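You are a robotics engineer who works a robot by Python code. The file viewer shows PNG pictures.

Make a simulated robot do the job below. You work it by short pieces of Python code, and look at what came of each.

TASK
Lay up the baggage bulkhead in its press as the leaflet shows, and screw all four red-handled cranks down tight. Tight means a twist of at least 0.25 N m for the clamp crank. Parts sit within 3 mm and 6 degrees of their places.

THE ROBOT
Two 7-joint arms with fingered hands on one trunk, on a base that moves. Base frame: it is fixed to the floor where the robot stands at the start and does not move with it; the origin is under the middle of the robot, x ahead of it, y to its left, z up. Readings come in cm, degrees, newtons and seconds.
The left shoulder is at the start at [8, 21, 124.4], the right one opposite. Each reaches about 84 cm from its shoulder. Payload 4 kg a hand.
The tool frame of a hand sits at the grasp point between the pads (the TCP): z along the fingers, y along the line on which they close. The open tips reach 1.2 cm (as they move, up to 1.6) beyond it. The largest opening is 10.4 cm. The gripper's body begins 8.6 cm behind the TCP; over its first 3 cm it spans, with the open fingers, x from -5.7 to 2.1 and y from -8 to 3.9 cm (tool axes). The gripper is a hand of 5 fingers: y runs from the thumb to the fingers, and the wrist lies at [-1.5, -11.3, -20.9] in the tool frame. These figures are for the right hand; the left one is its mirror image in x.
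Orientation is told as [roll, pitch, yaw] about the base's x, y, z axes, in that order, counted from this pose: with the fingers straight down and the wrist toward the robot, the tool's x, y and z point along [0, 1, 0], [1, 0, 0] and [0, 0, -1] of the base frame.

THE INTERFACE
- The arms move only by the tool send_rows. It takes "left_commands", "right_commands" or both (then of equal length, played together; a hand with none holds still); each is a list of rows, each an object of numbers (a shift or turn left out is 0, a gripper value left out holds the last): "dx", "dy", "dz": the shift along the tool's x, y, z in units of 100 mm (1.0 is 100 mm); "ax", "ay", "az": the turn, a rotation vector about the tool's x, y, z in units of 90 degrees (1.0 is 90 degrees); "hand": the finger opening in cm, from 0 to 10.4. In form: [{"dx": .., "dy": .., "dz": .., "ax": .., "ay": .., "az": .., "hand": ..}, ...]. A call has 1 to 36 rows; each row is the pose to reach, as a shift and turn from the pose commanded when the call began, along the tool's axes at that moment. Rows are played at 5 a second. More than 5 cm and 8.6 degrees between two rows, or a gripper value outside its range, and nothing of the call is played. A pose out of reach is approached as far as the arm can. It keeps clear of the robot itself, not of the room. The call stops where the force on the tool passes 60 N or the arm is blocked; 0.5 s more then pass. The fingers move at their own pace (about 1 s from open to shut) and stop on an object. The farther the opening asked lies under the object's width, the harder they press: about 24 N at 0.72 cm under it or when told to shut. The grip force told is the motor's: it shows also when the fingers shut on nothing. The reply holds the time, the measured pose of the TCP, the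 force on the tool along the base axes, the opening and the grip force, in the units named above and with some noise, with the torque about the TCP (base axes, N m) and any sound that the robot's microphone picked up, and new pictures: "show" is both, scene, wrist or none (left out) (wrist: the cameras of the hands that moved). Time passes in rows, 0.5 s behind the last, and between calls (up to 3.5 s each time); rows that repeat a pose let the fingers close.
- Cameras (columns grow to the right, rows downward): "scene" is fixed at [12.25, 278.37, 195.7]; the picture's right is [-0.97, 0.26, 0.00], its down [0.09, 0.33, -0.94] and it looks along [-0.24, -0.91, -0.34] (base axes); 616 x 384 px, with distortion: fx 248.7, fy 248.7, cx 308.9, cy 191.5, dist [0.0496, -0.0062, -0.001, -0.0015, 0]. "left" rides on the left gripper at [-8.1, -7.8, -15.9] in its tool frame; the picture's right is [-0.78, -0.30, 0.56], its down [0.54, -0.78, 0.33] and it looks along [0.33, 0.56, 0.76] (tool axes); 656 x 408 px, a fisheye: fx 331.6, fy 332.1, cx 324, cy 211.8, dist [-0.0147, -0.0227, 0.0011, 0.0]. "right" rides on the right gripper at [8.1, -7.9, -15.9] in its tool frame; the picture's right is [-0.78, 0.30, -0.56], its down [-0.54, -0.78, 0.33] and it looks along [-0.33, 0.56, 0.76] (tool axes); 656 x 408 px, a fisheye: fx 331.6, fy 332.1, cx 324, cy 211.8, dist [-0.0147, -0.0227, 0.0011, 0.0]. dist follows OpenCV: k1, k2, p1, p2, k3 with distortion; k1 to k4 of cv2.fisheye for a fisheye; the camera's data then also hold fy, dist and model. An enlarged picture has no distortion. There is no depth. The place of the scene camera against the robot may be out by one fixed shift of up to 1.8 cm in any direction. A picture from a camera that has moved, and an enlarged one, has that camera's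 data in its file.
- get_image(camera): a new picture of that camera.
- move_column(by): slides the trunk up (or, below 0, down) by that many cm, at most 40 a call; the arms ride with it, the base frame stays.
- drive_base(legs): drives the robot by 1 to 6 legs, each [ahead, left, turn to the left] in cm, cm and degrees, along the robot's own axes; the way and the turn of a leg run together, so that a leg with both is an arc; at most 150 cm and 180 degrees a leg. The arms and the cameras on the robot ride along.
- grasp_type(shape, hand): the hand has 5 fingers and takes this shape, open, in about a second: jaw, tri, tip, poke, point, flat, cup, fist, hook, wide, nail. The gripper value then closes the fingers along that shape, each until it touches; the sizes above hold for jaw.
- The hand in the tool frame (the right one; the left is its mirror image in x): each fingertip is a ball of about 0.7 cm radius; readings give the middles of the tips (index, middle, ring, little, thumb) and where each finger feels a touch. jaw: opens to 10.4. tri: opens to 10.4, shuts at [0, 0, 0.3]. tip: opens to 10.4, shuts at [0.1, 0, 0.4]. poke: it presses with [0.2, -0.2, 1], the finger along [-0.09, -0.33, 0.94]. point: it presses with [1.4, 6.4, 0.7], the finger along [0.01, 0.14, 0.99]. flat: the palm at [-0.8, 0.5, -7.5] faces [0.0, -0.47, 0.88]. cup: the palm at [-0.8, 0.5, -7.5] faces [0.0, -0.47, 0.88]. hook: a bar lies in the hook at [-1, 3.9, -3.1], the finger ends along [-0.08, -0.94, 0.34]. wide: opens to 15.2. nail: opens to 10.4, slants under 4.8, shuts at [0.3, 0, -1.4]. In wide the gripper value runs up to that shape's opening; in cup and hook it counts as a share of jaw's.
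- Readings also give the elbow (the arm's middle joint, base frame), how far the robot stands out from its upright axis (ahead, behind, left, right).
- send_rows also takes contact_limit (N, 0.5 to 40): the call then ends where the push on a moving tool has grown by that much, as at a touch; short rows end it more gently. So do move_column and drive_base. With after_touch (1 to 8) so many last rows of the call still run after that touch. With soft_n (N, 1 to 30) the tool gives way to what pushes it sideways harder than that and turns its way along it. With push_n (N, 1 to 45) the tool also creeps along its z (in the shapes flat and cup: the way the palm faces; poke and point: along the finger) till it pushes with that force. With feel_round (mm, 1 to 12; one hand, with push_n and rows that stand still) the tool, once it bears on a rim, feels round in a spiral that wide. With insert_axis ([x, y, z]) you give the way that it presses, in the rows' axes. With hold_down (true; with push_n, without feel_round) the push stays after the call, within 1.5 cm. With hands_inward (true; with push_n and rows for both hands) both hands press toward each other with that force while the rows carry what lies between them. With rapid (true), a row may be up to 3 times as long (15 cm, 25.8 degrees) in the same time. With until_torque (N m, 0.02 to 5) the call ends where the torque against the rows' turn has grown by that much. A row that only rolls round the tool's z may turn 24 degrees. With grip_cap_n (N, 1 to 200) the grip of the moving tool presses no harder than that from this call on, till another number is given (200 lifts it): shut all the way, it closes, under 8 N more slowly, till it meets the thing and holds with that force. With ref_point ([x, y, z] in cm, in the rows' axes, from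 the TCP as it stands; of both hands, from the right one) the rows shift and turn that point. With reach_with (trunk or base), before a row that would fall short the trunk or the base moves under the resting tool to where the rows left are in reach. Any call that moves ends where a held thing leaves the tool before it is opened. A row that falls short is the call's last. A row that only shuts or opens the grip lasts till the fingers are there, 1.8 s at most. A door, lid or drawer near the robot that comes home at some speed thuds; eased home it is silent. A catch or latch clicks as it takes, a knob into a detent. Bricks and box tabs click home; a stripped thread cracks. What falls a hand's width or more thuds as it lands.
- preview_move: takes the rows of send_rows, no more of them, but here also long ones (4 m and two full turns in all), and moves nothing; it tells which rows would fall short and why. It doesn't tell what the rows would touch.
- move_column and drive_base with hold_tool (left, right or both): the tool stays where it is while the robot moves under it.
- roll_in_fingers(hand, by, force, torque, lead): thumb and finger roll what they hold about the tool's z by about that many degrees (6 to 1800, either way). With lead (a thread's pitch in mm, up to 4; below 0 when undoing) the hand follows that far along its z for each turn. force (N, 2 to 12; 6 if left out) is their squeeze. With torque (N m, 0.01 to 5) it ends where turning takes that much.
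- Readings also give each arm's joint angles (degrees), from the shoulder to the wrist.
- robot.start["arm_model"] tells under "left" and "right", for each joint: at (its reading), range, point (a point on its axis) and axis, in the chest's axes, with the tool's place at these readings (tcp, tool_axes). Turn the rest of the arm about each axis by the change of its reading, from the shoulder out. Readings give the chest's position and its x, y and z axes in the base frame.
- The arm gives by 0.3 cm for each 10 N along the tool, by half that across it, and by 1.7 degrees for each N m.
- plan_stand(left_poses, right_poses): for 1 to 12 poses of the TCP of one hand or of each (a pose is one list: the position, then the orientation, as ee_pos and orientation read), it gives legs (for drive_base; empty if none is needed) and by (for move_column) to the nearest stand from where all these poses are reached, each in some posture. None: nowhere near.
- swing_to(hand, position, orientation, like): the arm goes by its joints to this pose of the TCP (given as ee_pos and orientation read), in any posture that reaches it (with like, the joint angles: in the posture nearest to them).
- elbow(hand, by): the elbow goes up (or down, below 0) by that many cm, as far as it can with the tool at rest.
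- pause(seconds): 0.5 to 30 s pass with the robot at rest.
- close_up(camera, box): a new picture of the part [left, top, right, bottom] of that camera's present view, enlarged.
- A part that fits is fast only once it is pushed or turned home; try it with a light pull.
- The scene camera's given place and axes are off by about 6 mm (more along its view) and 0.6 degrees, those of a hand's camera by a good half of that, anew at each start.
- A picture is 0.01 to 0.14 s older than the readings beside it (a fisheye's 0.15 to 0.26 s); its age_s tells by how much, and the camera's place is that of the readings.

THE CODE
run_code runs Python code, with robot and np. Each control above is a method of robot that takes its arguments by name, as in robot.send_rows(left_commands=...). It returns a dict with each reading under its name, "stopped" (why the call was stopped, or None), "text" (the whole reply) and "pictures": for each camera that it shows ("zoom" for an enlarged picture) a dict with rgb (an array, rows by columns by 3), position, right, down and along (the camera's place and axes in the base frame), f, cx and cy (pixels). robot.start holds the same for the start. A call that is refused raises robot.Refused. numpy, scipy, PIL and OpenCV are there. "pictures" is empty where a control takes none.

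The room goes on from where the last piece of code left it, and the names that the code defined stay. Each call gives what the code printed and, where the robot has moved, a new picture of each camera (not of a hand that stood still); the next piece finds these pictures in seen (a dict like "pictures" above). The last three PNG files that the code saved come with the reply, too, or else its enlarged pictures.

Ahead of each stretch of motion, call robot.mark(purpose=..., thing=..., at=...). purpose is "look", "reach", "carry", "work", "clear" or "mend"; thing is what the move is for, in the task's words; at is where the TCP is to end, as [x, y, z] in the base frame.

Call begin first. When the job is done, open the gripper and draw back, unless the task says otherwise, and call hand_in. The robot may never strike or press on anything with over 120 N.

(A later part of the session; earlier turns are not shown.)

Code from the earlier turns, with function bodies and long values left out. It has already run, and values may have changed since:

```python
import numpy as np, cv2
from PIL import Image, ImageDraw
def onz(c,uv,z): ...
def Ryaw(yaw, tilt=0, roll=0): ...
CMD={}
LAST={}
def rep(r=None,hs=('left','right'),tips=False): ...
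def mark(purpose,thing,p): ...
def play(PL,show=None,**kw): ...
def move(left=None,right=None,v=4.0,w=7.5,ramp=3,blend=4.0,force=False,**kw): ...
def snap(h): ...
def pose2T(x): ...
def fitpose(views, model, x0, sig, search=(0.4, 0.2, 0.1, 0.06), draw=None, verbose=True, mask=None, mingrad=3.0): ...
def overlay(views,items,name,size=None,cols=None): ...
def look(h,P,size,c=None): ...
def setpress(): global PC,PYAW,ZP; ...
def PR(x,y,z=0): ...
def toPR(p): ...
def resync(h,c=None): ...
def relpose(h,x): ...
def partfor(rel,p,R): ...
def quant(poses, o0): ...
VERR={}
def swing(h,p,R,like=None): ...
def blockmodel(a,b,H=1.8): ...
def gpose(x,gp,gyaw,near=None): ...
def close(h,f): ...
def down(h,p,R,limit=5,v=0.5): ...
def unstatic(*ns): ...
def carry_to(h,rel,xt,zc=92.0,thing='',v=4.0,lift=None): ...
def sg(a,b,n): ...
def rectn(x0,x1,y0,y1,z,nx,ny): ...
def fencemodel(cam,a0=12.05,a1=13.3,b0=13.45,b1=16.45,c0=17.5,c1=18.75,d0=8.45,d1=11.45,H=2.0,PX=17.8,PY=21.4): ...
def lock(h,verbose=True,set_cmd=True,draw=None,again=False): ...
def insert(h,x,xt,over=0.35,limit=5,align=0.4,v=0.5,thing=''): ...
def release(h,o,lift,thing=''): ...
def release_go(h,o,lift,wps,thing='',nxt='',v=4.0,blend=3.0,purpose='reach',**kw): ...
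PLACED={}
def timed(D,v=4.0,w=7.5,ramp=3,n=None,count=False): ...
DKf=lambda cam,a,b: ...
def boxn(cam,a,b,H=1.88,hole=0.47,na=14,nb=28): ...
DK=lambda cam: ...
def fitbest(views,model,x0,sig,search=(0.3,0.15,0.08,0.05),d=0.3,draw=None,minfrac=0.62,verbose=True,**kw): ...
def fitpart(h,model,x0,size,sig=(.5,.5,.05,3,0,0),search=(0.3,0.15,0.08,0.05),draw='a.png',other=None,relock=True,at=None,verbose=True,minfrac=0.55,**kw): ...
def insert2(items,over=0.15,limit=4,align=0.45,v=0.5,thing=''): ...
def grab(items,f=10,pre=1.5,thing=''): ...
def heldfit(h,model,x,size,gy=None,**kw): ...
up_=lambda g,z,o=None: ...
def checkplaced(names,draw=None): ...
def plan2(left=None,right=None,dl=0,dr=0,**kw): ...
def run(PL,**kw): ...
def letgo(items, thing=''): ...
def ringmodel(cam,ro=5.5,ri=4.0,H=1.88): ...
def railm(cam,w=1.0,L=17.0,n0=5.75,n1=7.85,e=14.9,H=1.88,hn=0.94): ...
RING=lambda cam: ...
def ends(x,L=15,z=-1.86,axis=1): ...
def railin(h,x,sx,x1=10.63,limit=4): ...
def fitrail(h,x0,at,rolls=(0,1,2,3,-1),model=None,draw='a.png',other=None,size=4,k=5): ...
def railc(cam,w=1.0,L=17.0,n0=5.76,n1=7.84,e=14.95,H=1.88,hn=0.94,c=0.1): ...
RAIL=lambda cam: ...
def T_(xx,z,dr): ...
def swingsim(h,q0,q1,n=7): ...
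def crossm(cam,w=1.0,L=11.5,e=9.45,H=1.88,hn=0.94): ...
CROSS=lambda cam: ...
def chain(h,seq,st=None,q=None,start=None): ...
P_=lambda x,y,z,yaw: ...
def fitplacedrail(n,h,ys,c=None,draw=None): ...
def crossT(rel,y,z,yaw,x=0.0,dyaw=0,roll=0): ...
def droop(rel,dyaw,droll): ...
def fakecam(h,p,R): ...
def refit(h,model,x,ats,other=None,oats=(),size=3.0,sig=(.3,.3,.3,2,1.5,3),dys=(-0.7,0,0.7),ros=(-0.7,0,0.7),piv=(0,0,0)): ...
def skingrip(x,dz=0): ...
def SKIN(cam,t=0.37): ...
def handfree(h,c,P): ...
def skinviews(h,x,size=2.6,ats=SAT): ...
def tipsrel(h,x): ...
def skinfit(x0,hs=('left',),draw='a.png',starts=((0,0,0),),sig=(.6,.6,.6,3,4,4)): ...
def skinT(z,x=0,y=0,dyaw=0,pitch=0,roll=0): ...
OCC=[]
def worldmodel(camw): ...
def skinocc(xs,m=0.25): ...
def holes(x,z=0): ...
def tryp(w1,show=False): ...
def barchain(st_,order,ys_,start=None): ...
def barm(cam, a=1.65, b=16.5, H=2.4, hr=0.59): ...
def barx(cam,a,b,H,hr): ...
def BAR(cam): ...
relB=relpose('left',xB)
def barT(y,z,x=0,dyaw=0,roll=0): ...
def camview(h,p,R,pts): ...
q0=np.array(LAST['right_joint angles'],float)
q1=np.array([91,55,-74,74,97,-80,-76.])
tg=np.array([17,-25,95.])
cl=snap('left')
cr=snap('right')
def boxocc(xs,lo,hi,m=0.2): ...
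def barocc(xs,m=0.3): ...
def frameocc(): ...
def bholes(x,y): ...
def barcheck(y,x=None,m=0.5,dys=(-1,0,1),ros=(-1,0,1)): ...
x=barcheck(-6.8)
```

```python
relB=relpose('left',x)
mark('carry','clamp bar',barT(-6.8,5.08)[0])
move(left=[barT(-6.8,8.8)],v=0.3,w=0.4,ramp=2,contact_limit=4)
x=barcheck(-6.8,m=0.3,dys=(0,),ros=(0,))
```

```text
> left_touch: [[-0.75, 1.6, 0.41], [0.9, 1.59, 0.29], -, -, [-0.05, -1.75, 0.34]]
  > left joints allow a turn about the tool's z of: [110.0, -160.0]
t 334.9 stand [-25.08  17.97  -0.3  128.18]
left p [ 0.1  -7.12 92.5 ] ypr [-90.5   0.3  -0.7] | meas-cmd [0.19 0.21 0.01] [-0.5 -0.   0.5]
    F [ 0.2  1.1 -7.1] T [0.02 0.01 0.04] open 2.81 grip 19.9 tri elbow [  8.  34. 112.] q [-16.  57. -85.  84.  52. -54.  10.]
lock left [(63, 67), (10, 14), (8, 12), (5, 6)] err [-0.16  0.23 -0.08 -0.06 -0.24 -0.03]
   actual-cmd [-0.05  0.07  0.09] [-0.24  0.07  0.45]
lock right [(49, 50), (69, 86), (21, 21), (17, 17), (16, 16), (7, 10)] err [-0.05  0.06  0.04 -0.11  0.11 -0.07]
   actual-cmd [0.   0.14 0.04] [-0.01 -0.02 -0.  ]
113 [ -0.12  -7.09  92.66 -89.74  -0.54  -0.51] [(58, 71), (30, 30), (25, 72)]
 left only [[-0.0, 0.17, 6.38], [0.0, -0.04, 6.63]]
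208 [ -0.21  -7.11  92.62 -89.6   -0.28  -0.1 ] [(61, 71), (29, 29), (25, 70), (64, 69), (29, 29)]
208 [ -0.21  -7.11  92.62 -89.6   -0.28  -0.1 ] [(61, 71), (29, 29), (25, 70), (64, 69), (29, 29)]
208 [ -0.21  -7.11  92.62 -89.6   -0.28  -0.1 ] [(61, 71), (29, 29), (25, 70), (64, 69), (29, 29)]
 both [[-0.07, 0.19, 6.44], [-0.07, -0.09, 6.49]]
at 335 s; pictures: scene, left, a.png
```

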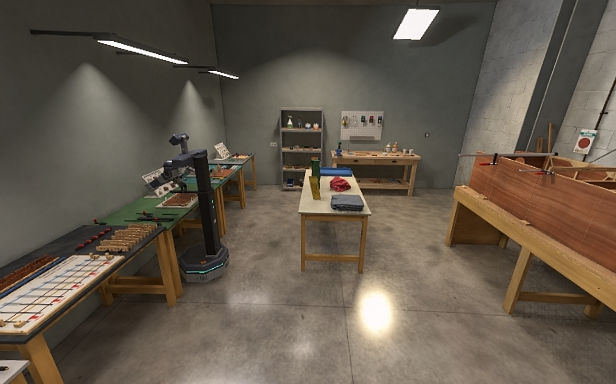

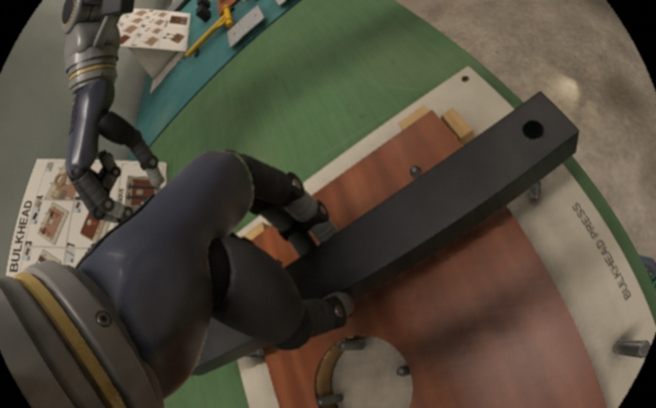

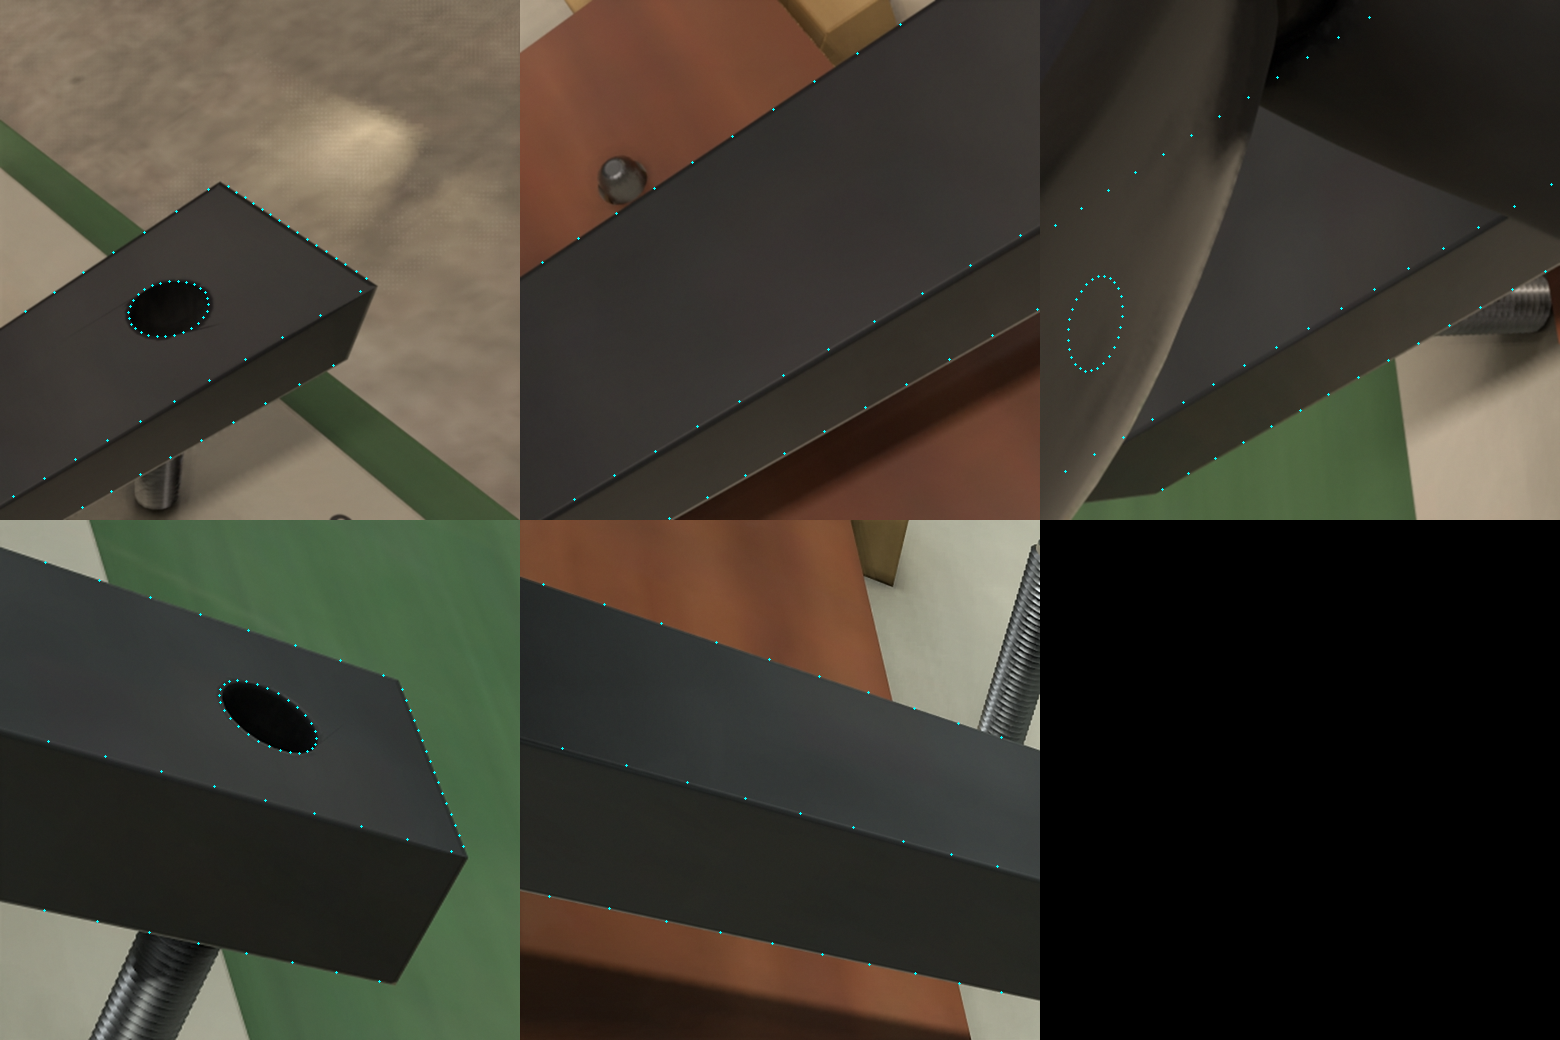

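```python
relB=relpose('left',x)
move(left=[barT(-6.8,8.7,x=-0.03),barT(-6.8,7.9,x=-0.03)],v=0.25,w=0.3,ramp=1,blend=0.05,contact_limit=4)
x=barcheck(-6.8,m=0.3,dys=(0,),ros=(-2,0,2))
```

```text
> left_touch: [[-0.77, 1.68, 0.38], [0.92, 1.61, 0.25], -, -, [0.01, -1.67, 0.35]]
  > left joints allow a turn about the tool's z of: [100.0, -160.0]
t 336.6 stand [-25.08  17.97  -0.3  128.18]
left p [ 0.04 -7.2  91.72] ypr [-91.5  -0.3  -0.5] | meas-cmd [0.15 0.13 0.11] [ 0.  -0.2 -0.4]
    F [-0.6 -0.1 -6.8] T [ 0.04  0.02 -0.01] open 2.81 grip 19.9 tri elbow [  8.  34. 112.] q [-16.  57. -86.  82.  52. -53.   8.]
lock left [(66, 67), (4, 12), (4, 8), (5, 8)] err [ 0.01  0.13 -0.06  0.01 -0.05  0.02]
   actual-cmd [ 0.05 -0.05 -0.03] [ 0.11 -0.09 -0.37]
lock right [(46, 50), (71, 90), (17, 17), (16, 16), (15, 15), (8, 18)] err [-0.08  0.02  0.04 -0.1   0.09 -0.07]
   actual-cmd [ 0.   -0.    0.01] [-0.02  0.05  0.  ]
124 [ -0.09  -7.15  91.8  -90.26  -0.27   0.83] [(67, 71), (32, 32), (25, 62)]
123 [ -0.09  -7.16  91.79 -90.27  -0.27   0.79] [(67, 71), (31, 31), (25, 66)]
103 [ -0.03  -7.38  91.17 -91.2   -0.07  -1.87] [(56, 71), (28, 32), (19, 87)]
 left only [[0.08, -0.01, 5.86], [0.09, 0.03, 5.44]]
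197 [ -0.05  -7.2   91.68 -90.5    0.08   0.14] [(58, 71), (23, 32), (26, 72), (61, 69), (29, 29)]
197 [ -0.05  -7.2   91.68 -90.5    0.08   0.14] [(58, 71), (23, 32), (26, 72), (61, 69), (29, 29)]
197 [ -0.05  -7.2   91.68 -90.5    0.08   0.14] [(58, 71), (23, 32), (26, 72), (61, 69), (29, 29)]
 both [[0.1, -0.11, 5.56], [0.1, 0.06, 5.49]]
at 337 s; pictures: scene, left, a.png
```

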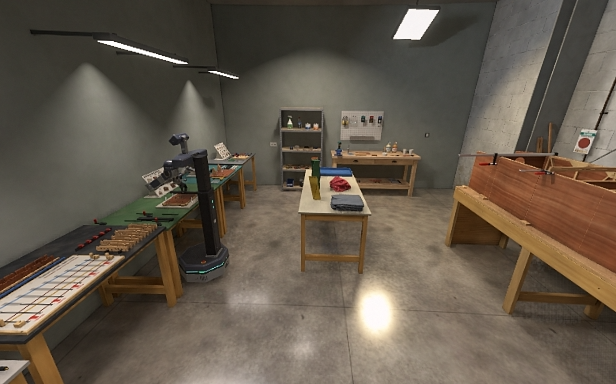

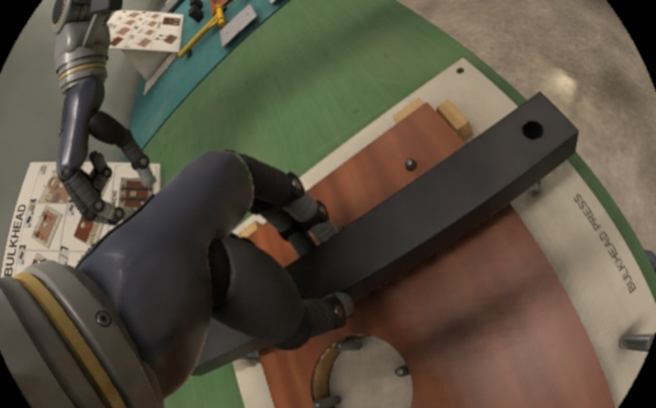

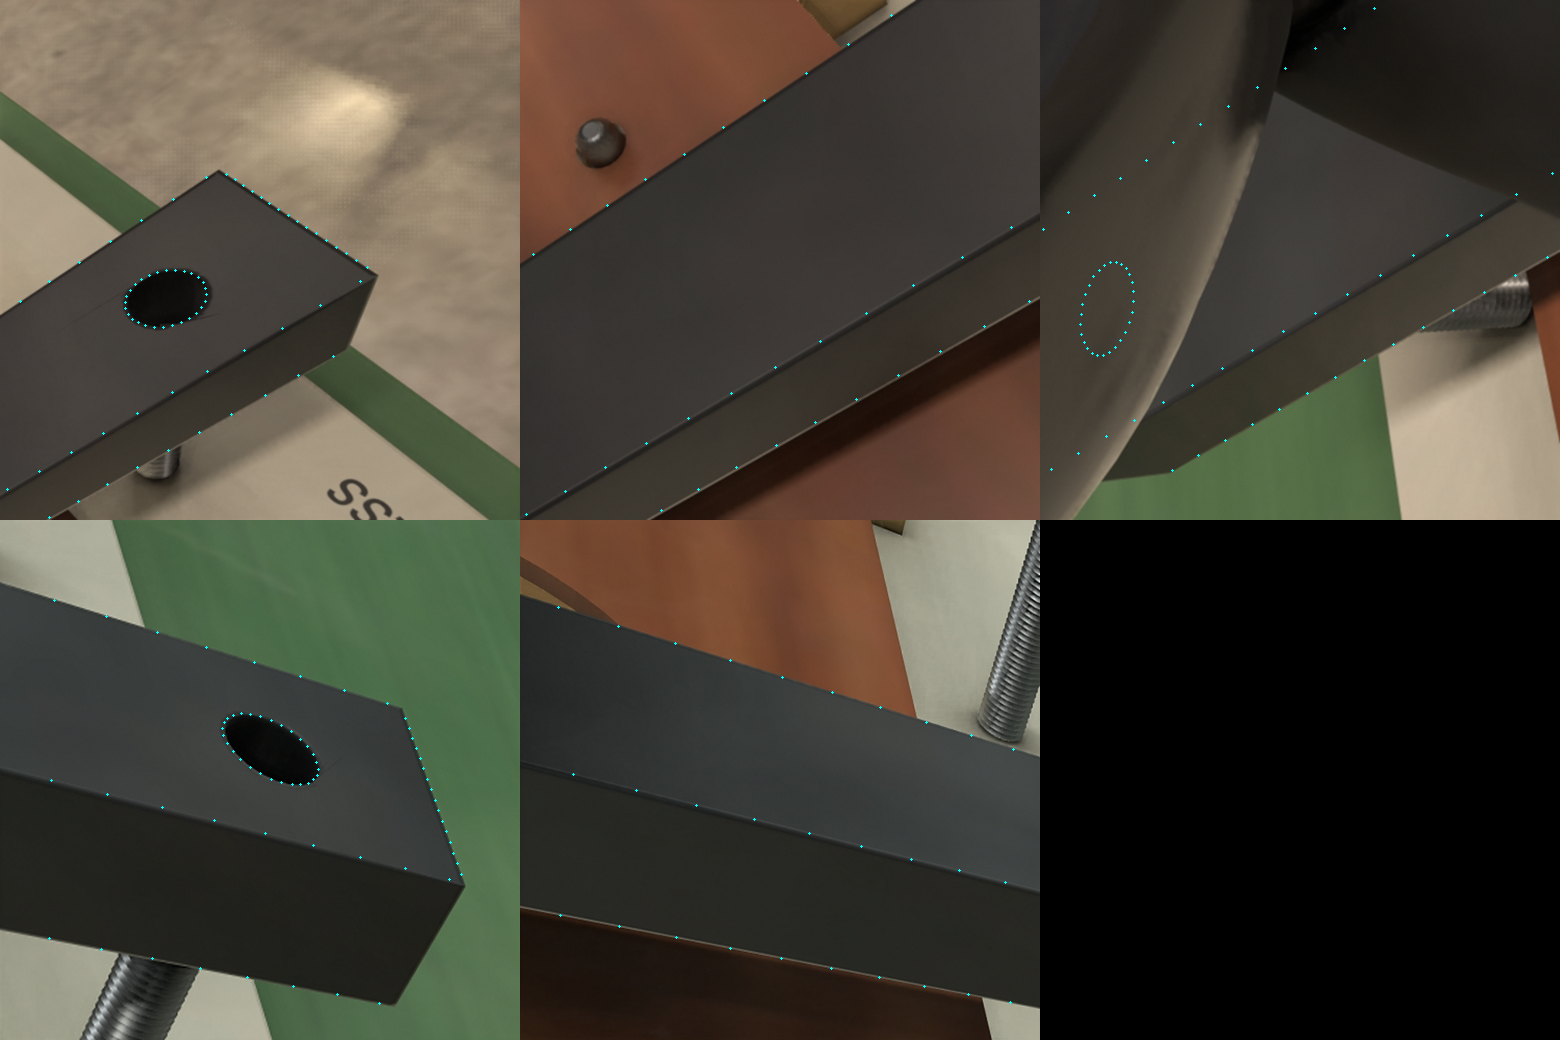

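```python
relB=relpose('left',x)
move(left=[barT(-6.8,4.75,x=0.02,dyaw=-0.15)],v=0.5,w=0.3,ramp=3,contact_limit=8)
x=barcheck(-6.8,np.r_[PR(0,-6.8,5.08),PYAW-90,0,0],m=0.2,dys=(0,),ros=(0,))
```

```text
STOPPED: stopped in row 11 (left hand): the force on the tool changed by as much as was asked; the commanded pose now lies on the row's line, as far along as the tool got
  > left_touch: [[-0.7, 1.61, 0.25], [0.92, 1.66, 0.37], -, -, [-0.04, -1.82, 0.34]]
  > left joints allow a turn about the tool's z of: [90.0, -150.0]
  > stopped in row 11 (left hand): the force on the tool changed by as much as was asked; the commanded pose now lies on the row's line, as far along as the tool got
t 339.6 stand [-25.08  17.97  -0.3  128.28]
left p [-0.02 -7.33 88.74] ypr [-91.5  -0.3  -0.5] | meas-cmd [0. 0. 0.] [0. 0. 0.]
    F [ 1.   0.1 -4.5] T [0.01 0.01 0.04] open 2.86 grip 19.4 tri elbow [  7.  34. 111.] q [-17.  54. -87.  79.  51. -49.   6.]
lock left [(64, 64), (11, 12), (4, 9)] err [-0.27  0.39  0.03 -0.1  -0.05 -0.09]
   actual-cmd [-0.03 -0.08  0.06] [ 0.41  0.17 -0.  ]
lock right [(70, 96), (50, 50), (1, 34), (17, 17), (16, 16), (7, 10)] err [-0.03  0.    0.08 -0.11  0.17 -0.03]
   actual-cmd [ 0.02 -0.02 -0.06] [0.05 0.01 0.01]
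116 [  0.04  -7.21  88.93 -90.52   0.25  -0.39] [(58, 72), (31, 31), (27, 71)]
 left only [[0.16, -0.11, 2.68], [0.16, 0.06, 2.87]]
205 [ -0.03  -7.23  88.87 -90.38   0.36  -0.14] [(55, 72), (32, 32), (27, 70), (62, 70), (29, 29)]
205 [ -0.03  -7.23  88.87 -90.38   0.36  -0.14] [(54, 72), (32, 32), (27, 70), (63, 70), (29, 29)]
205 [ -0.03  -7.23  88.87 -90.38   0.36  -0.14] [(54, 72), (32, 32), (27, 70), (63, 70), (29, 29)]
 both [[0.1, -0.09, 2.68], [0.1, 0.01, 2.75]]
at 340 s; pictures: scene, left, a.png
```

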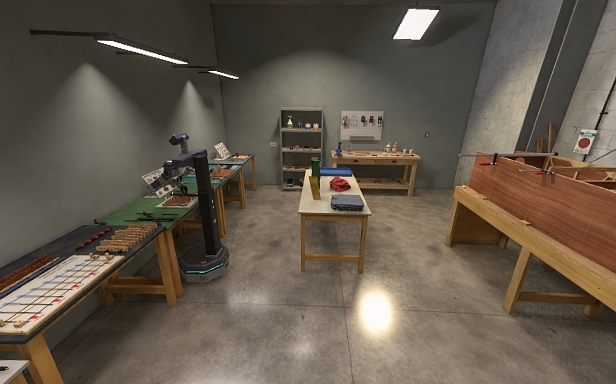

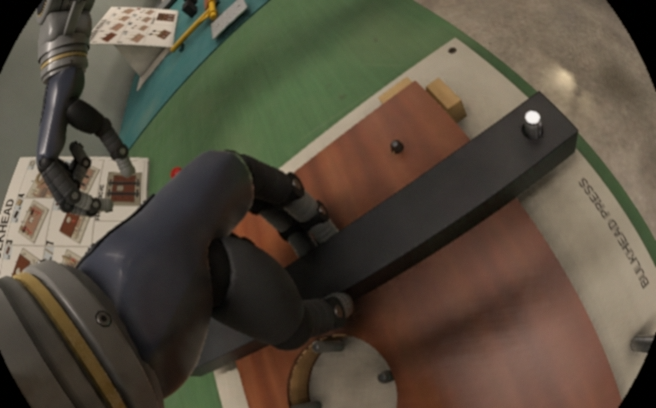

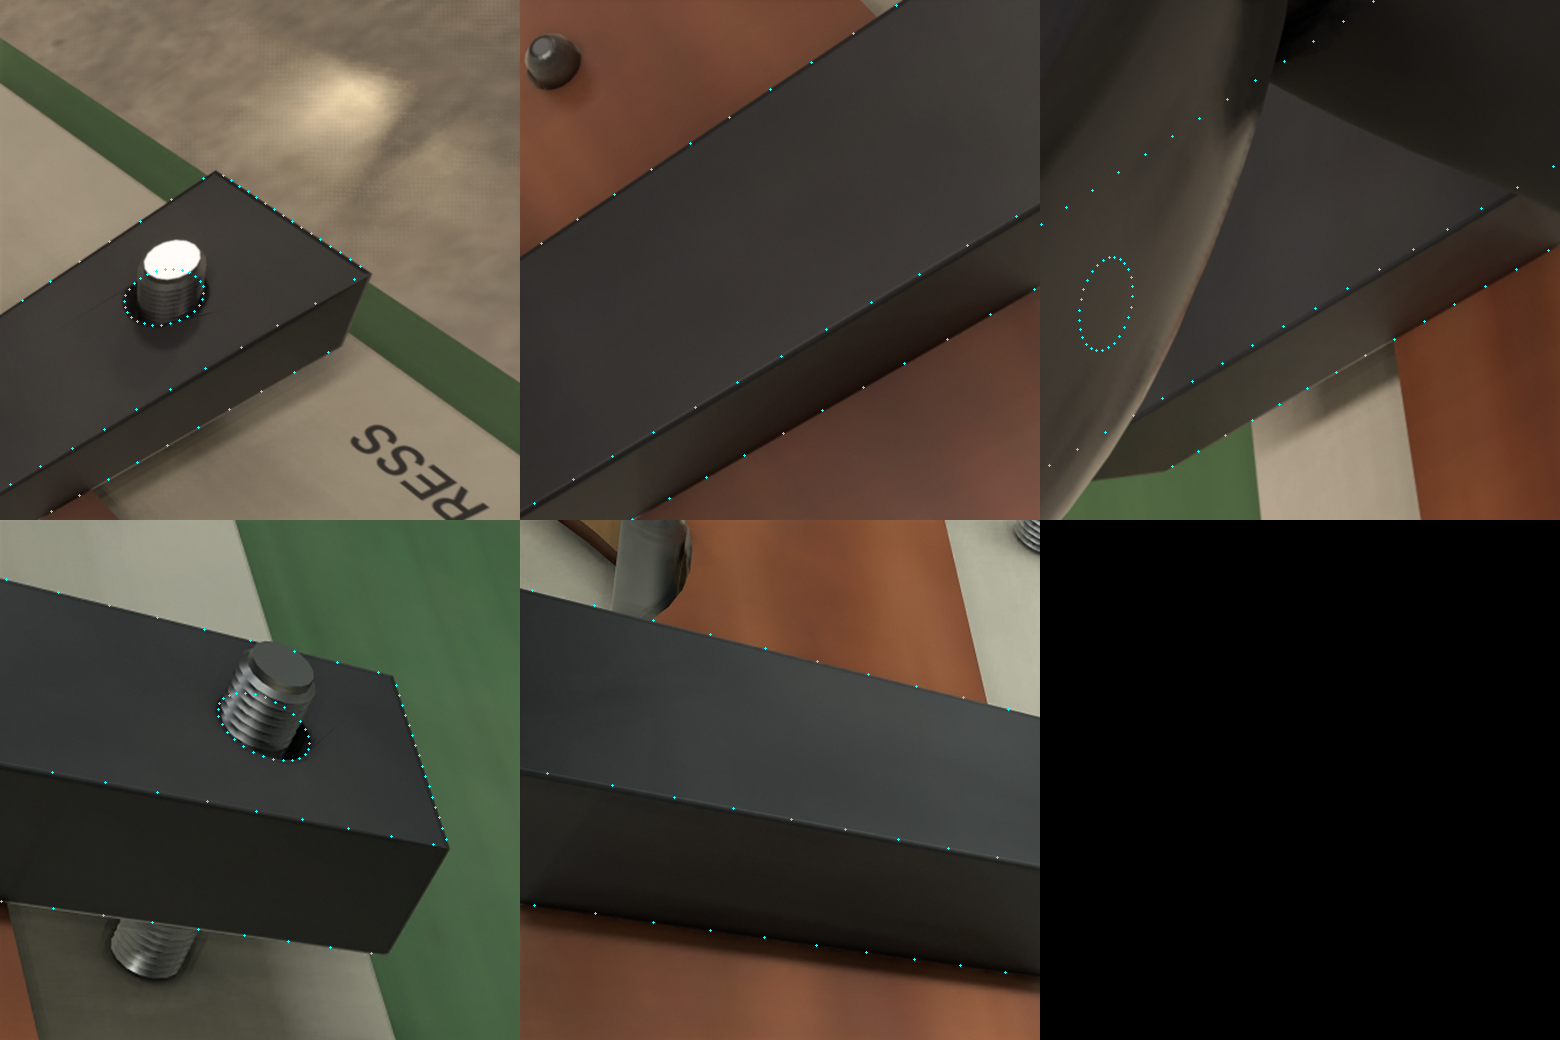

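```python
PLACED['Ba']=x.copy()
p0,R0_=CMD['left']
gB=(np.array([0.5,48.65,84.4]),Ryaw(-89.3))
for via in ([(np.array([6,20,95.]),Ryaw(-90))],[],[(np.array([12,30,95.]),Ryaw(-92))]):
    w1=[(p0+[0,0,4.5],Ryaw(-91),3.95)]+via+[(gB[0]+[0.5,-2,8],Ryaw(-89)),(gB[0]+[0,0,3.6],gB[1],4.3)]
    w3=[(gB[0]+[0,0,10.5],gB[1]),(PR(0,6.7,11.2),Ryaw(-90)),(PR(0,6.7,5),Ryaw(-90))]
    chain('left',[('reach',w1),('grip',[gB]),('carry',w3)])
```

```text
reach minmargin 3.0 err 0.0 min elbow z 111.0 [ -26.   66.  120.    3.    0.  104.   71. -120.  103.  103.  -66.  -96.]
    grip minmargin 3.0 err 0.0 min elbow z 118.0 [ -25.   66.  118.    4.    0.  103.   67. -123.   98.  101.  -64.  -99.]
    carry minmargin 2.0 err 0.0 min elbow z 107.0 [   2.   48.  107.   43.    0.   19.   44. -102.  104.   44.  -55.   -1.]
    reach minmargin 8.0 err 0.0 min elbow z 110.0 [ -23.   68.  124.    8.    0.   99.   79. -126.  103.  113.  -57. -100.]
    grip minmargin 9.0 err 0.0 min elbow z 122.0 [ -22.   68.  122.   10.    0.   97.   75. -129.   98.  111.  -55. -102.]
    carry minmargin 7.0 err 0.0 min elbow z 113.0 [   8.   47.  113.   37.    0.   14.   58. -110.  104.   46.  -45.   13.]
    reach minmargin 0.0 err 0.0 min elbow z 111.0 [ -27.   65.  117.    0.    0.  107.   66. -116.  103.   98.  -72.  -95.]
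    grip minmargin 0.0 err 0.0 min elbow z 115.0 [ -26.   64.  115.    1.    0.  106.   62. -119.   98.   96.  -69.  -98.]
    carry minmargin 0.0 err 0.0 min elbow z 105.0 [ -1.  47. 105.  43.   0.  21.  37. -97. 104.  41. -60.  -7.]
at 340 s; pictures: none, as the robot has not moved
```

```python
letgo({'left':(CMD['left'],3.4)},'clamp bar')
p0,R0_=CMD['left']
w1=[(p0+[0,0,4.2],Ryaw(-91),3.95),(gB[0]+[0.5,-2,8],Ryaw(-89),4.3),(gB[0]+[0,0,3.6],gB[1],4.3)]
mark('reach','clamp bar',gB[0])
move(left=w1,v=4.0,w=7.5,ramp=3,blend=3.0)
VERR.pop('left',None); resync('left'); cl=snap('left')
x0=np.array([0.5,48.77,84.4,-89.3,0,0]); q,Q=pose2T(x0)
vs=[look('left',q+Q@np.array(a,float),3.0,cl) for a in [(0,14.5,-.5),(0,-14.5,-.5),(0,-8,-.5),(-1.5,-1,-.5)]]
xB=fitpose(vs,BAR,x0,(.5,.5,.4,2,0.2,0.2),search=(0.5,0.25,0.12,0.06),draw='a.png')
```

```text
> left joints allow a turn about the tool's z of: [170.0, -50.0]
t 346.3 stand [-25.08  17.97  -0.3  128.45]
left p [ 0.08 48.87 87.25] ypr [-88.8   0.7   0.2] | meas-cmd [-0.42  0.22 -0.75] [-0.7 -0.2  0.5]
    F [-0.2  0.3 -0.2] T [-0.02 -0.02  0.  ] open 4.23 grip 0.0 tri elbow [-24.  68. 123.] q [ 100.   78. -127.  102.  113.  -57. -102.]
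left cam-cmd [-0.35 -0.02 -0.77] [-0.73 -0.24  0.5 ] cam-meas [ 0.07 -0.24 -0.02]
fit [0.71, 48.78, 84.36, -89.33, 0.22, -0.25] inliers [(54, 73), (55, 71), (30, 30), (22, 31)]
at 346 s; pictures: scene, left, a.png
```

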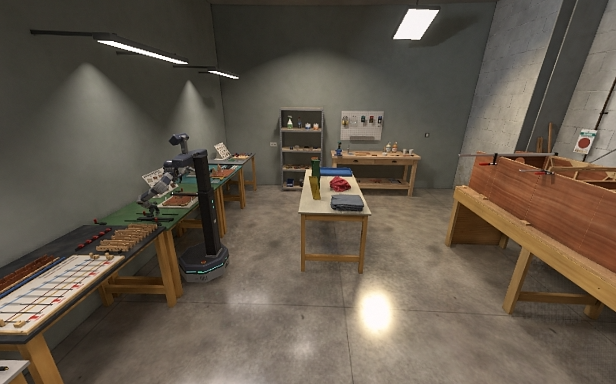

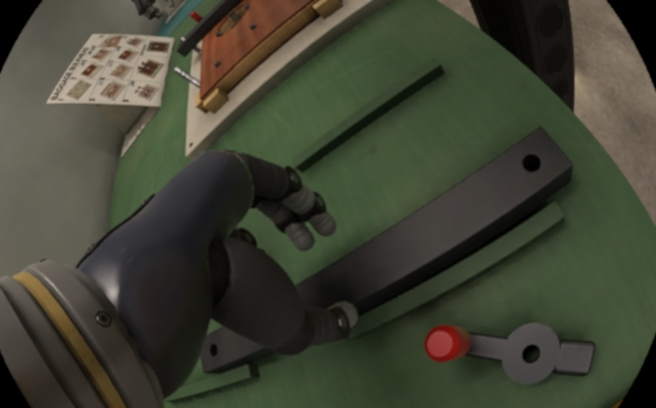

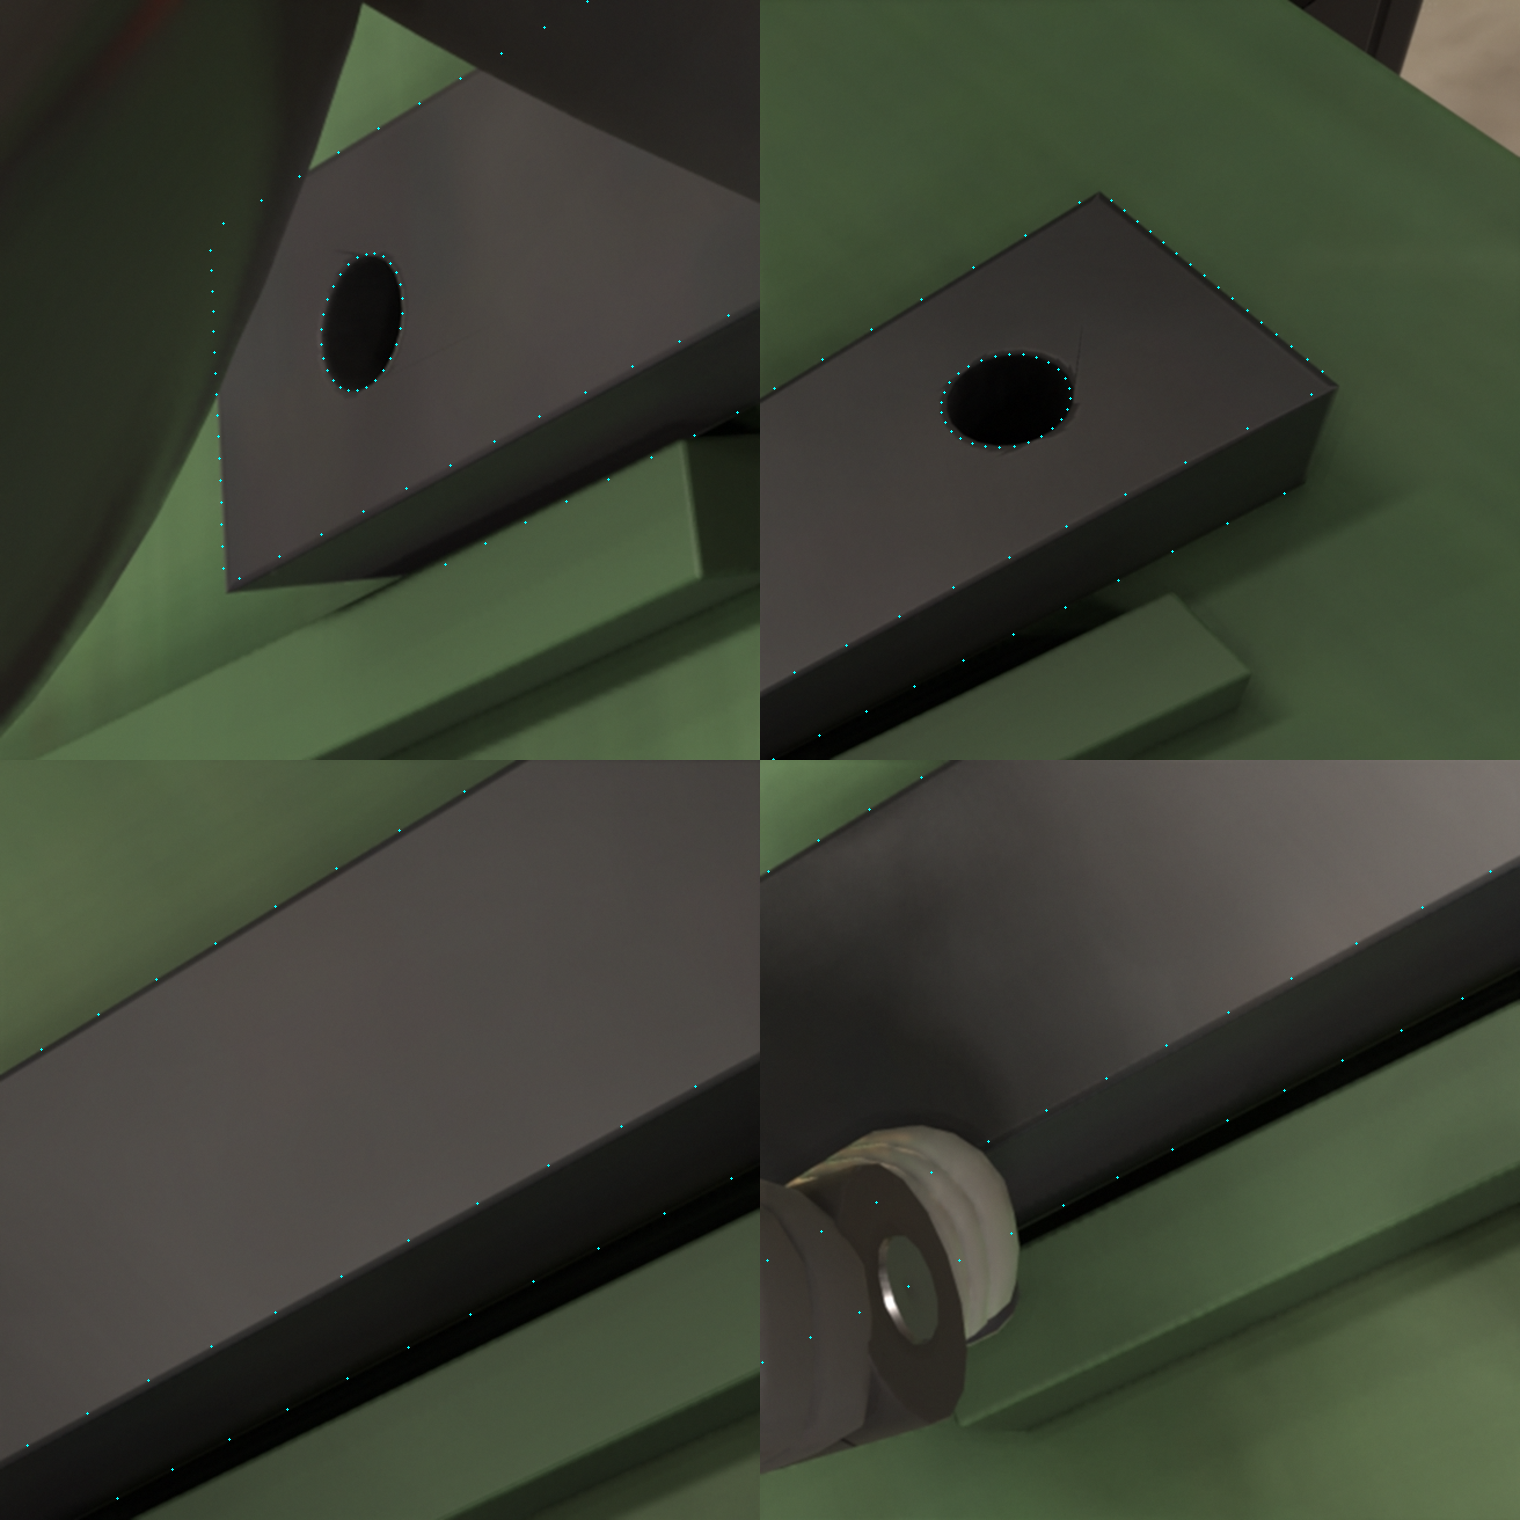

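```python
v=vs[3]; H,W=v['rgb'].shape[:2]; s=760/max(H,W)
def px(v,u,w_,ox,oy): return np.array([(u-ox+.5)/s-.5,(w_-oy+.5)/s-.5])
b_=onz(v,px(v,1028,1430,760,760),xB[2]-2.4); print('strip bottom corner',np.round(b_,2))
for hh in (0.8,1.0,1.1,1.2,1.3): print(hh,np.round(onz(v,px(v,960,1422,760,760),xB[2]-2.4+hh),2), np.round(onz(v,px(v,1025,1243,760,760),xB[2]-2.4+hh),2))
vk=look('left',np.array([-7.5,57.2,84.3]),5.2,cl); VK1=vk
overlay([vk],[],'a.png',size=1300)
```

```text
strip bottom corner [ 2.1  52.16 81.96]
0.8 [ 2.33 52.03 82.76] [ 1.13 50.86 82.76]
1.0 [ 2.22 52.07 82.96] [ 1.04 50.92 82.96]
1.1 [ 2.17 52.1  83.06] [ 0.99 50.95 83.06]
1.2 [ 2.12 52.12 83.16] [ 0.94 50.98 83.16]
1.3 [ 2.06 52.14 83.26] [ 0.9  51.01 83.26]
at 346 s; pictures: a.png
```

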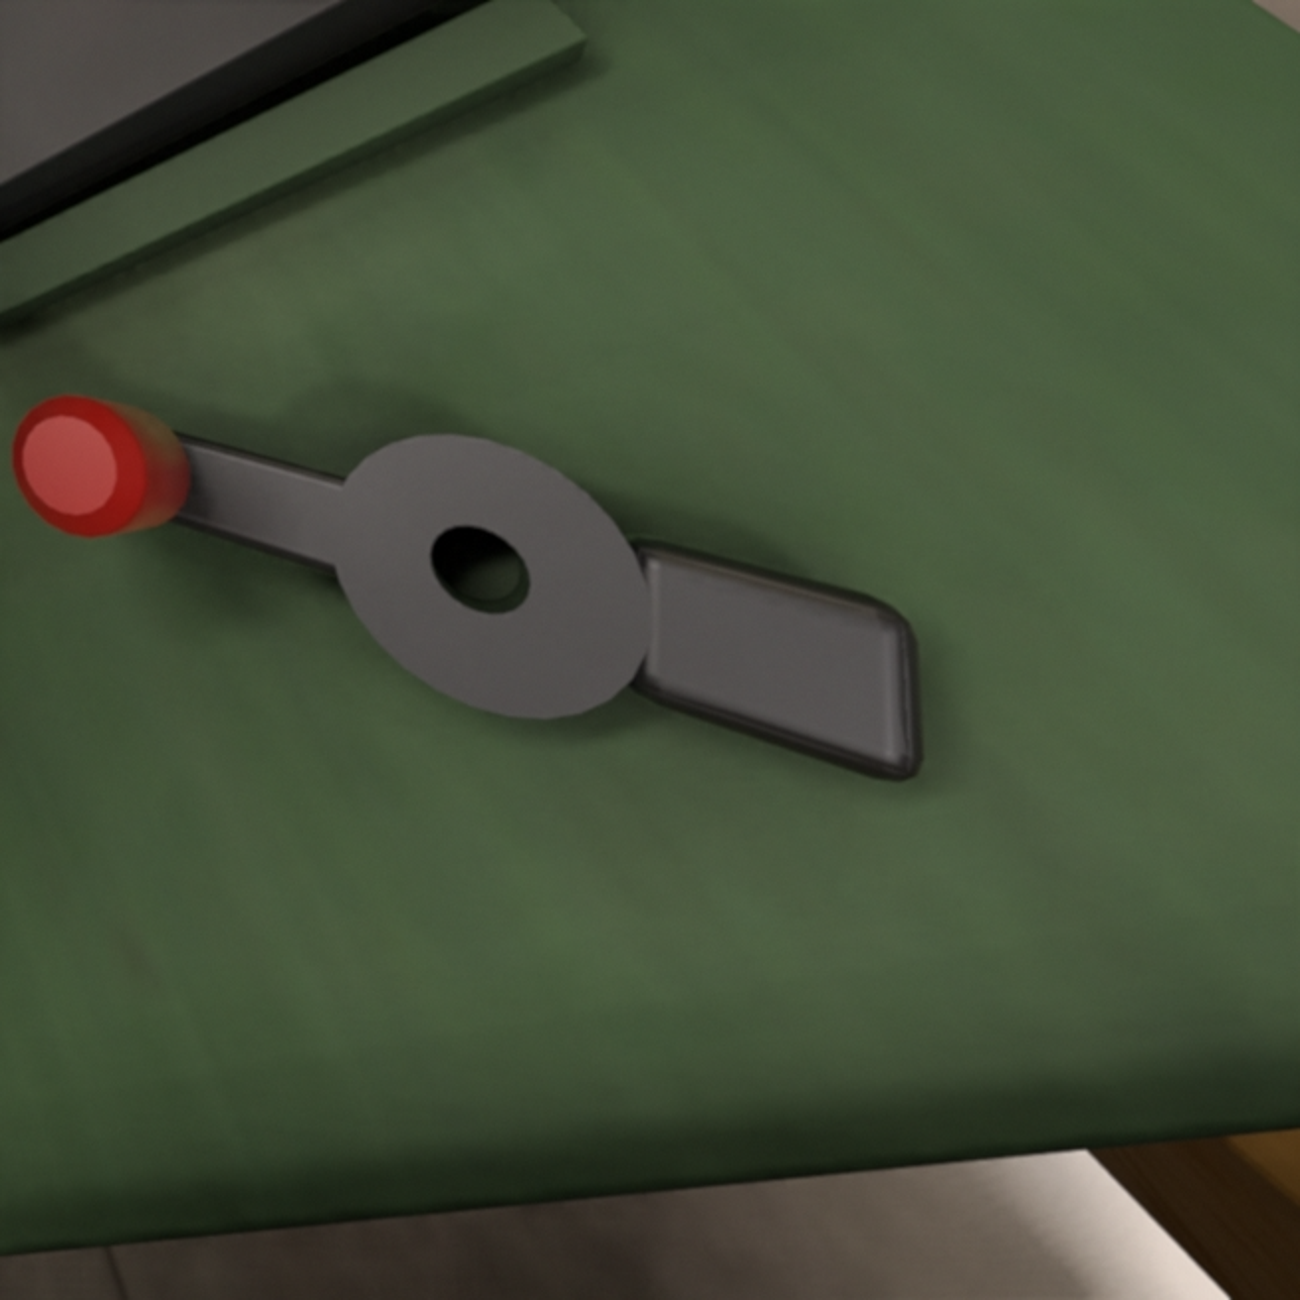

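```python
unstatic('B1n','B1f')
g=gpose(xB,(0.12,0,-0.02),0); print(g[0])
mark('reach','clamp bar',g[0])
r=move(left=[(g[0]+[0,0,1.5],g[1]),(g[0],g[1])],v=0.6,w=2,ramp=3,blend=0.5,contact_limit=3)
VERR.pop('left',None); resync('left'); cl=snap('left'); q,Q=pose2T(xB)
vs=[look('left',q+Q@np.array(a,float),3.0,cl) for a in [(0,11,-.5),(0,-14.5,-.5),(0,-8,-.5),(-1.5,-1,-.5)]]
xB=fitpose(vs,BAR,xB,(.5,.5,.4,2,0.2,0.2),search=(0.3,0.12,0.06))
relB=relpose('left',xB); print(relB[0])
if relB[0][2]<0.13:
    close('left',22)
```

```text
[ 0.7087776  48.66373079 84.33999859]
  > left joints allow a turn about the tool's z of: [170.0, -50.0]
t 348.6 stand [-25.08  17.97  -0.3  128.11]
left p [ 0.65 48.89 84.35] ypr [-89.3  -0.2  -0.1] | meas-cmd [-0.06  0.23  0.01] [0.2 0.1 0. ]
    F [-0.5 -0.3  0. ] T [-0.03  0.02  0.01] open 4.22 grip 0.2 tri elbow [-22.  68. 122.] q [  97.   76. -129.   98.  112.  -54. -103.]
left cam-cmd [-0.1   0.09  0.08] [ 0.24 -0.03  0.04] cam-meas [-0.05 -0.14  0.07]
fit [0.55, 48.82, 84.44, -89.02, 0.21, 0.52] inliers [(10, 70), (66, 73), (31, 31), (23, 29)]
[ 0.0671162   0.05018993 -0.01711327]
  > left_mean force: [0.0, -0.39, 0.22]
  > left_touch: [[-0.88, 1.65, 0.34], [0.9, 1.72, 0.34], -, -, [-0.04, -1.77, 0.24]]
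  > right_mean force: [0.18, 0.02, 0.07]
  > left joints allow a turn about the tool's z of: [170.0, -50.0]
t 349.7 stand [-25.08  17.97  -0.3  128.11]
left p [ 0.67 48.9  84.35] ypr [-89.3  -0.2  -0. ] | meas-cmd [ 0.07  0.14 -0.07] [-0.  0. -0.]
    F [0.4 0.7 0.7] T [-0.04 -0.01  0.01] open 3.06 grip 21.5 tri elbow [-22.  68. 122.] q [  97.   76. -129.   98.  112.  -54. -103.]
    tips [[-0.9, 2.22, 0.39], [0.9, 2.16, 0.18], [2.52, -0.68, -5.64], [3.61, -0.83, -6.44], [-0.02, -2.22, 0.33]]
at 350 s; pictures: scene, left, 2079_zoom.png, 2080_zoom.png, 2081_zoom.png
```

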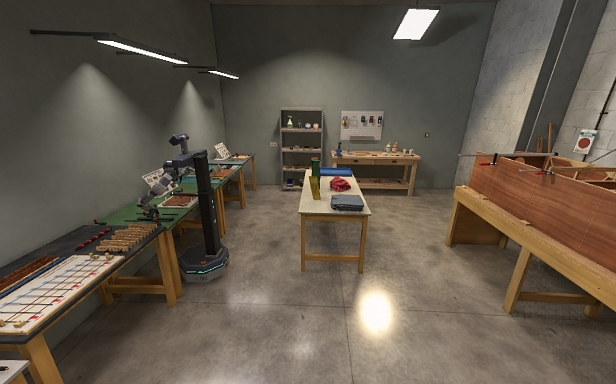

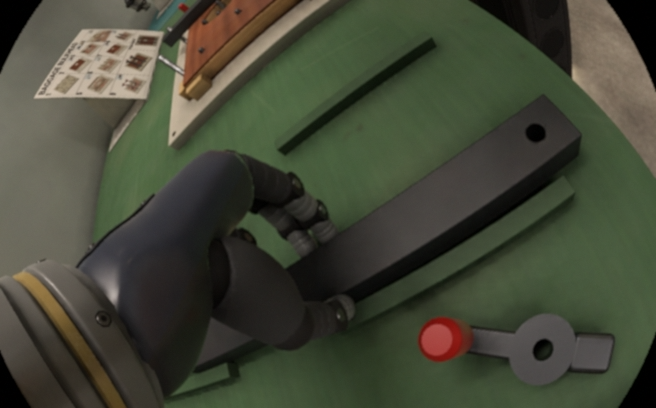

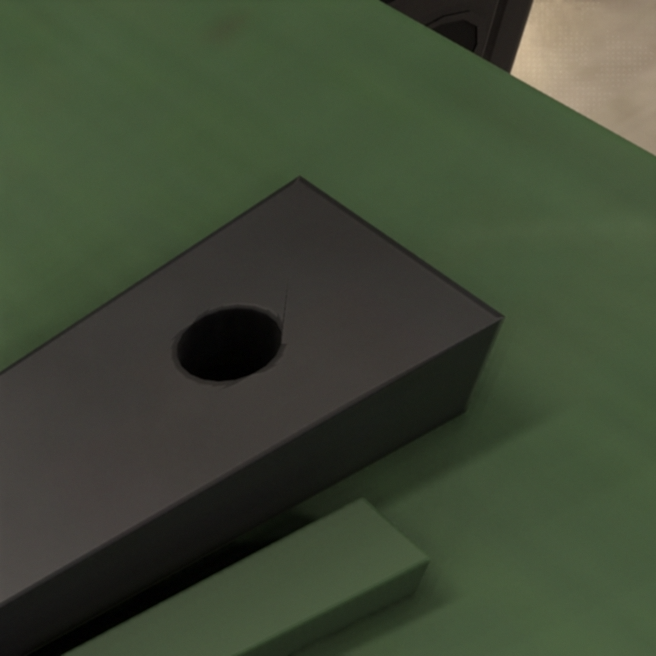

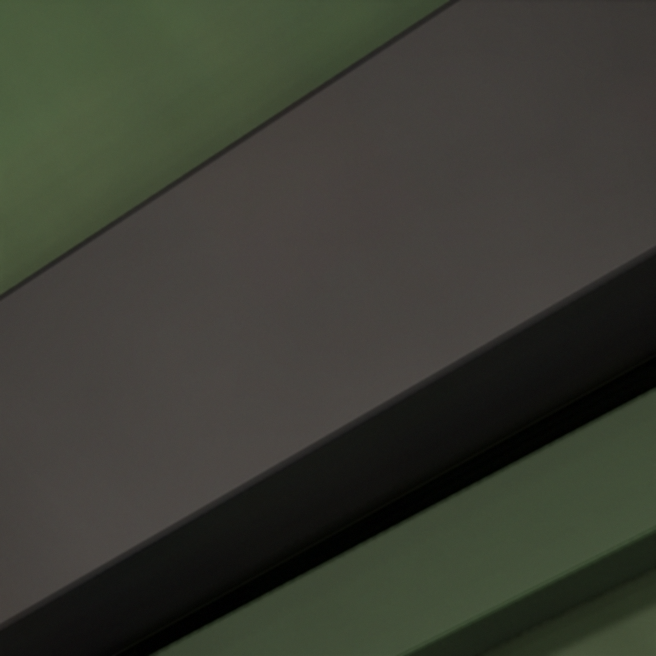

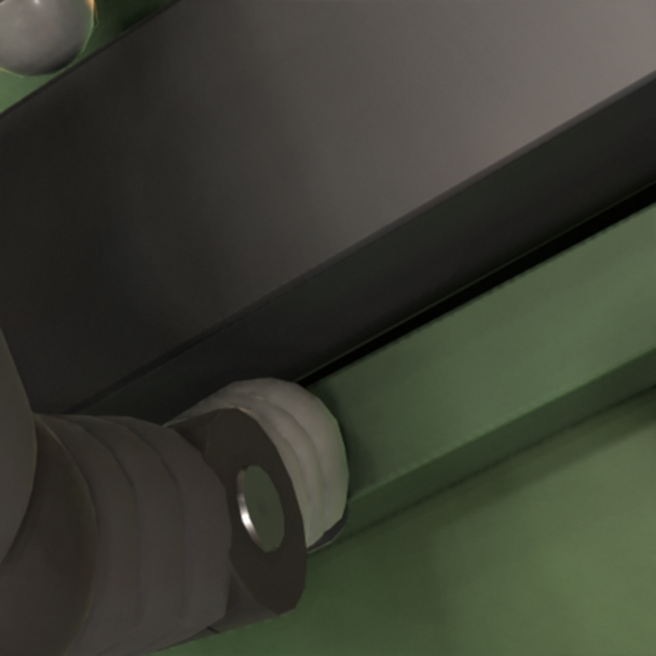

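```python
mark('carry','clamp bar',barT(6.8,5.08)[0])
r=play({'left':[up_(CMD['left'],z_,0.0) for z_ in (0.6,1.5,2.0)]}); rep(r,('left',),True)
VERR.pop('left',None); resync('left'); cl=snap('left'); x=partfor(relB,*CMD['left']); q,Q=pose2T(x)
vs=[look('left',q+Q@np.array(a,float),3.0,cl) for a in [(0,11,-.5),(0,-14.5,-.5),(0,-8,-.5),(-1.5,-1,-.5)]]
x=fitpose(vs,BAR,x,(.3,.3,.3,2,2,2),search=(0.4,0.2,0.1,0.05),draw='a.png')
relB=relpose('left',x); print(relB[0],tipsrel('left',x))
```

```text
> left_touch: [[-0.92, 1.69, 0.43], [0.94, 1.63, 0.43], -, -, [0.04, -1.69, 0.39]]
  > left joints allow a turn about the tool's z of: [170.0, -50.0]
t 350.8 stand [-25.08  17.97  -0.3  128.16]
left p [ 0.67 48.93 86.38] ypr [-89.3  -0.2  -0.1] | meas-cmd [ 0.07  0.18 -0.04] [-0.   0.1 -0. ]
    F [-0.4 -0.3 -6.2] T [-0.02  0.02 -0.01] open 2.71 grip 21.9 tri elbow [-22.  68. 123.] q [  98.   78. -127.  100.  113.  -56. -101.]
    tips [[-0.9, 2.12, 0.4], [0.93, 2.2, 0.45], [2.5, -0.63, -6.4], [3.56, -0.69, -7.08], [-0.02, -2.22, 0.33]]
left cam-cmd [-0.03  0.05 -0.1 ] [ 0.07 -0.02 -0.05] cam-meas [-0.1  -0.12 -0.05]
fit [0.48, 48.93, 86.3, -89.11, -0.3, 0.82] inliers [(24, 73), (70, 72), (31, 31), (18, 30)]
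[0.12406763 0.09349727 0.02158359] [[ 2.24 -0.82 -0.39]
 [ 2.32  1.01 -0.46]
 [-2.1   0.08 -0.28]]
at 351 s; pictures: scene, left, a.png
```

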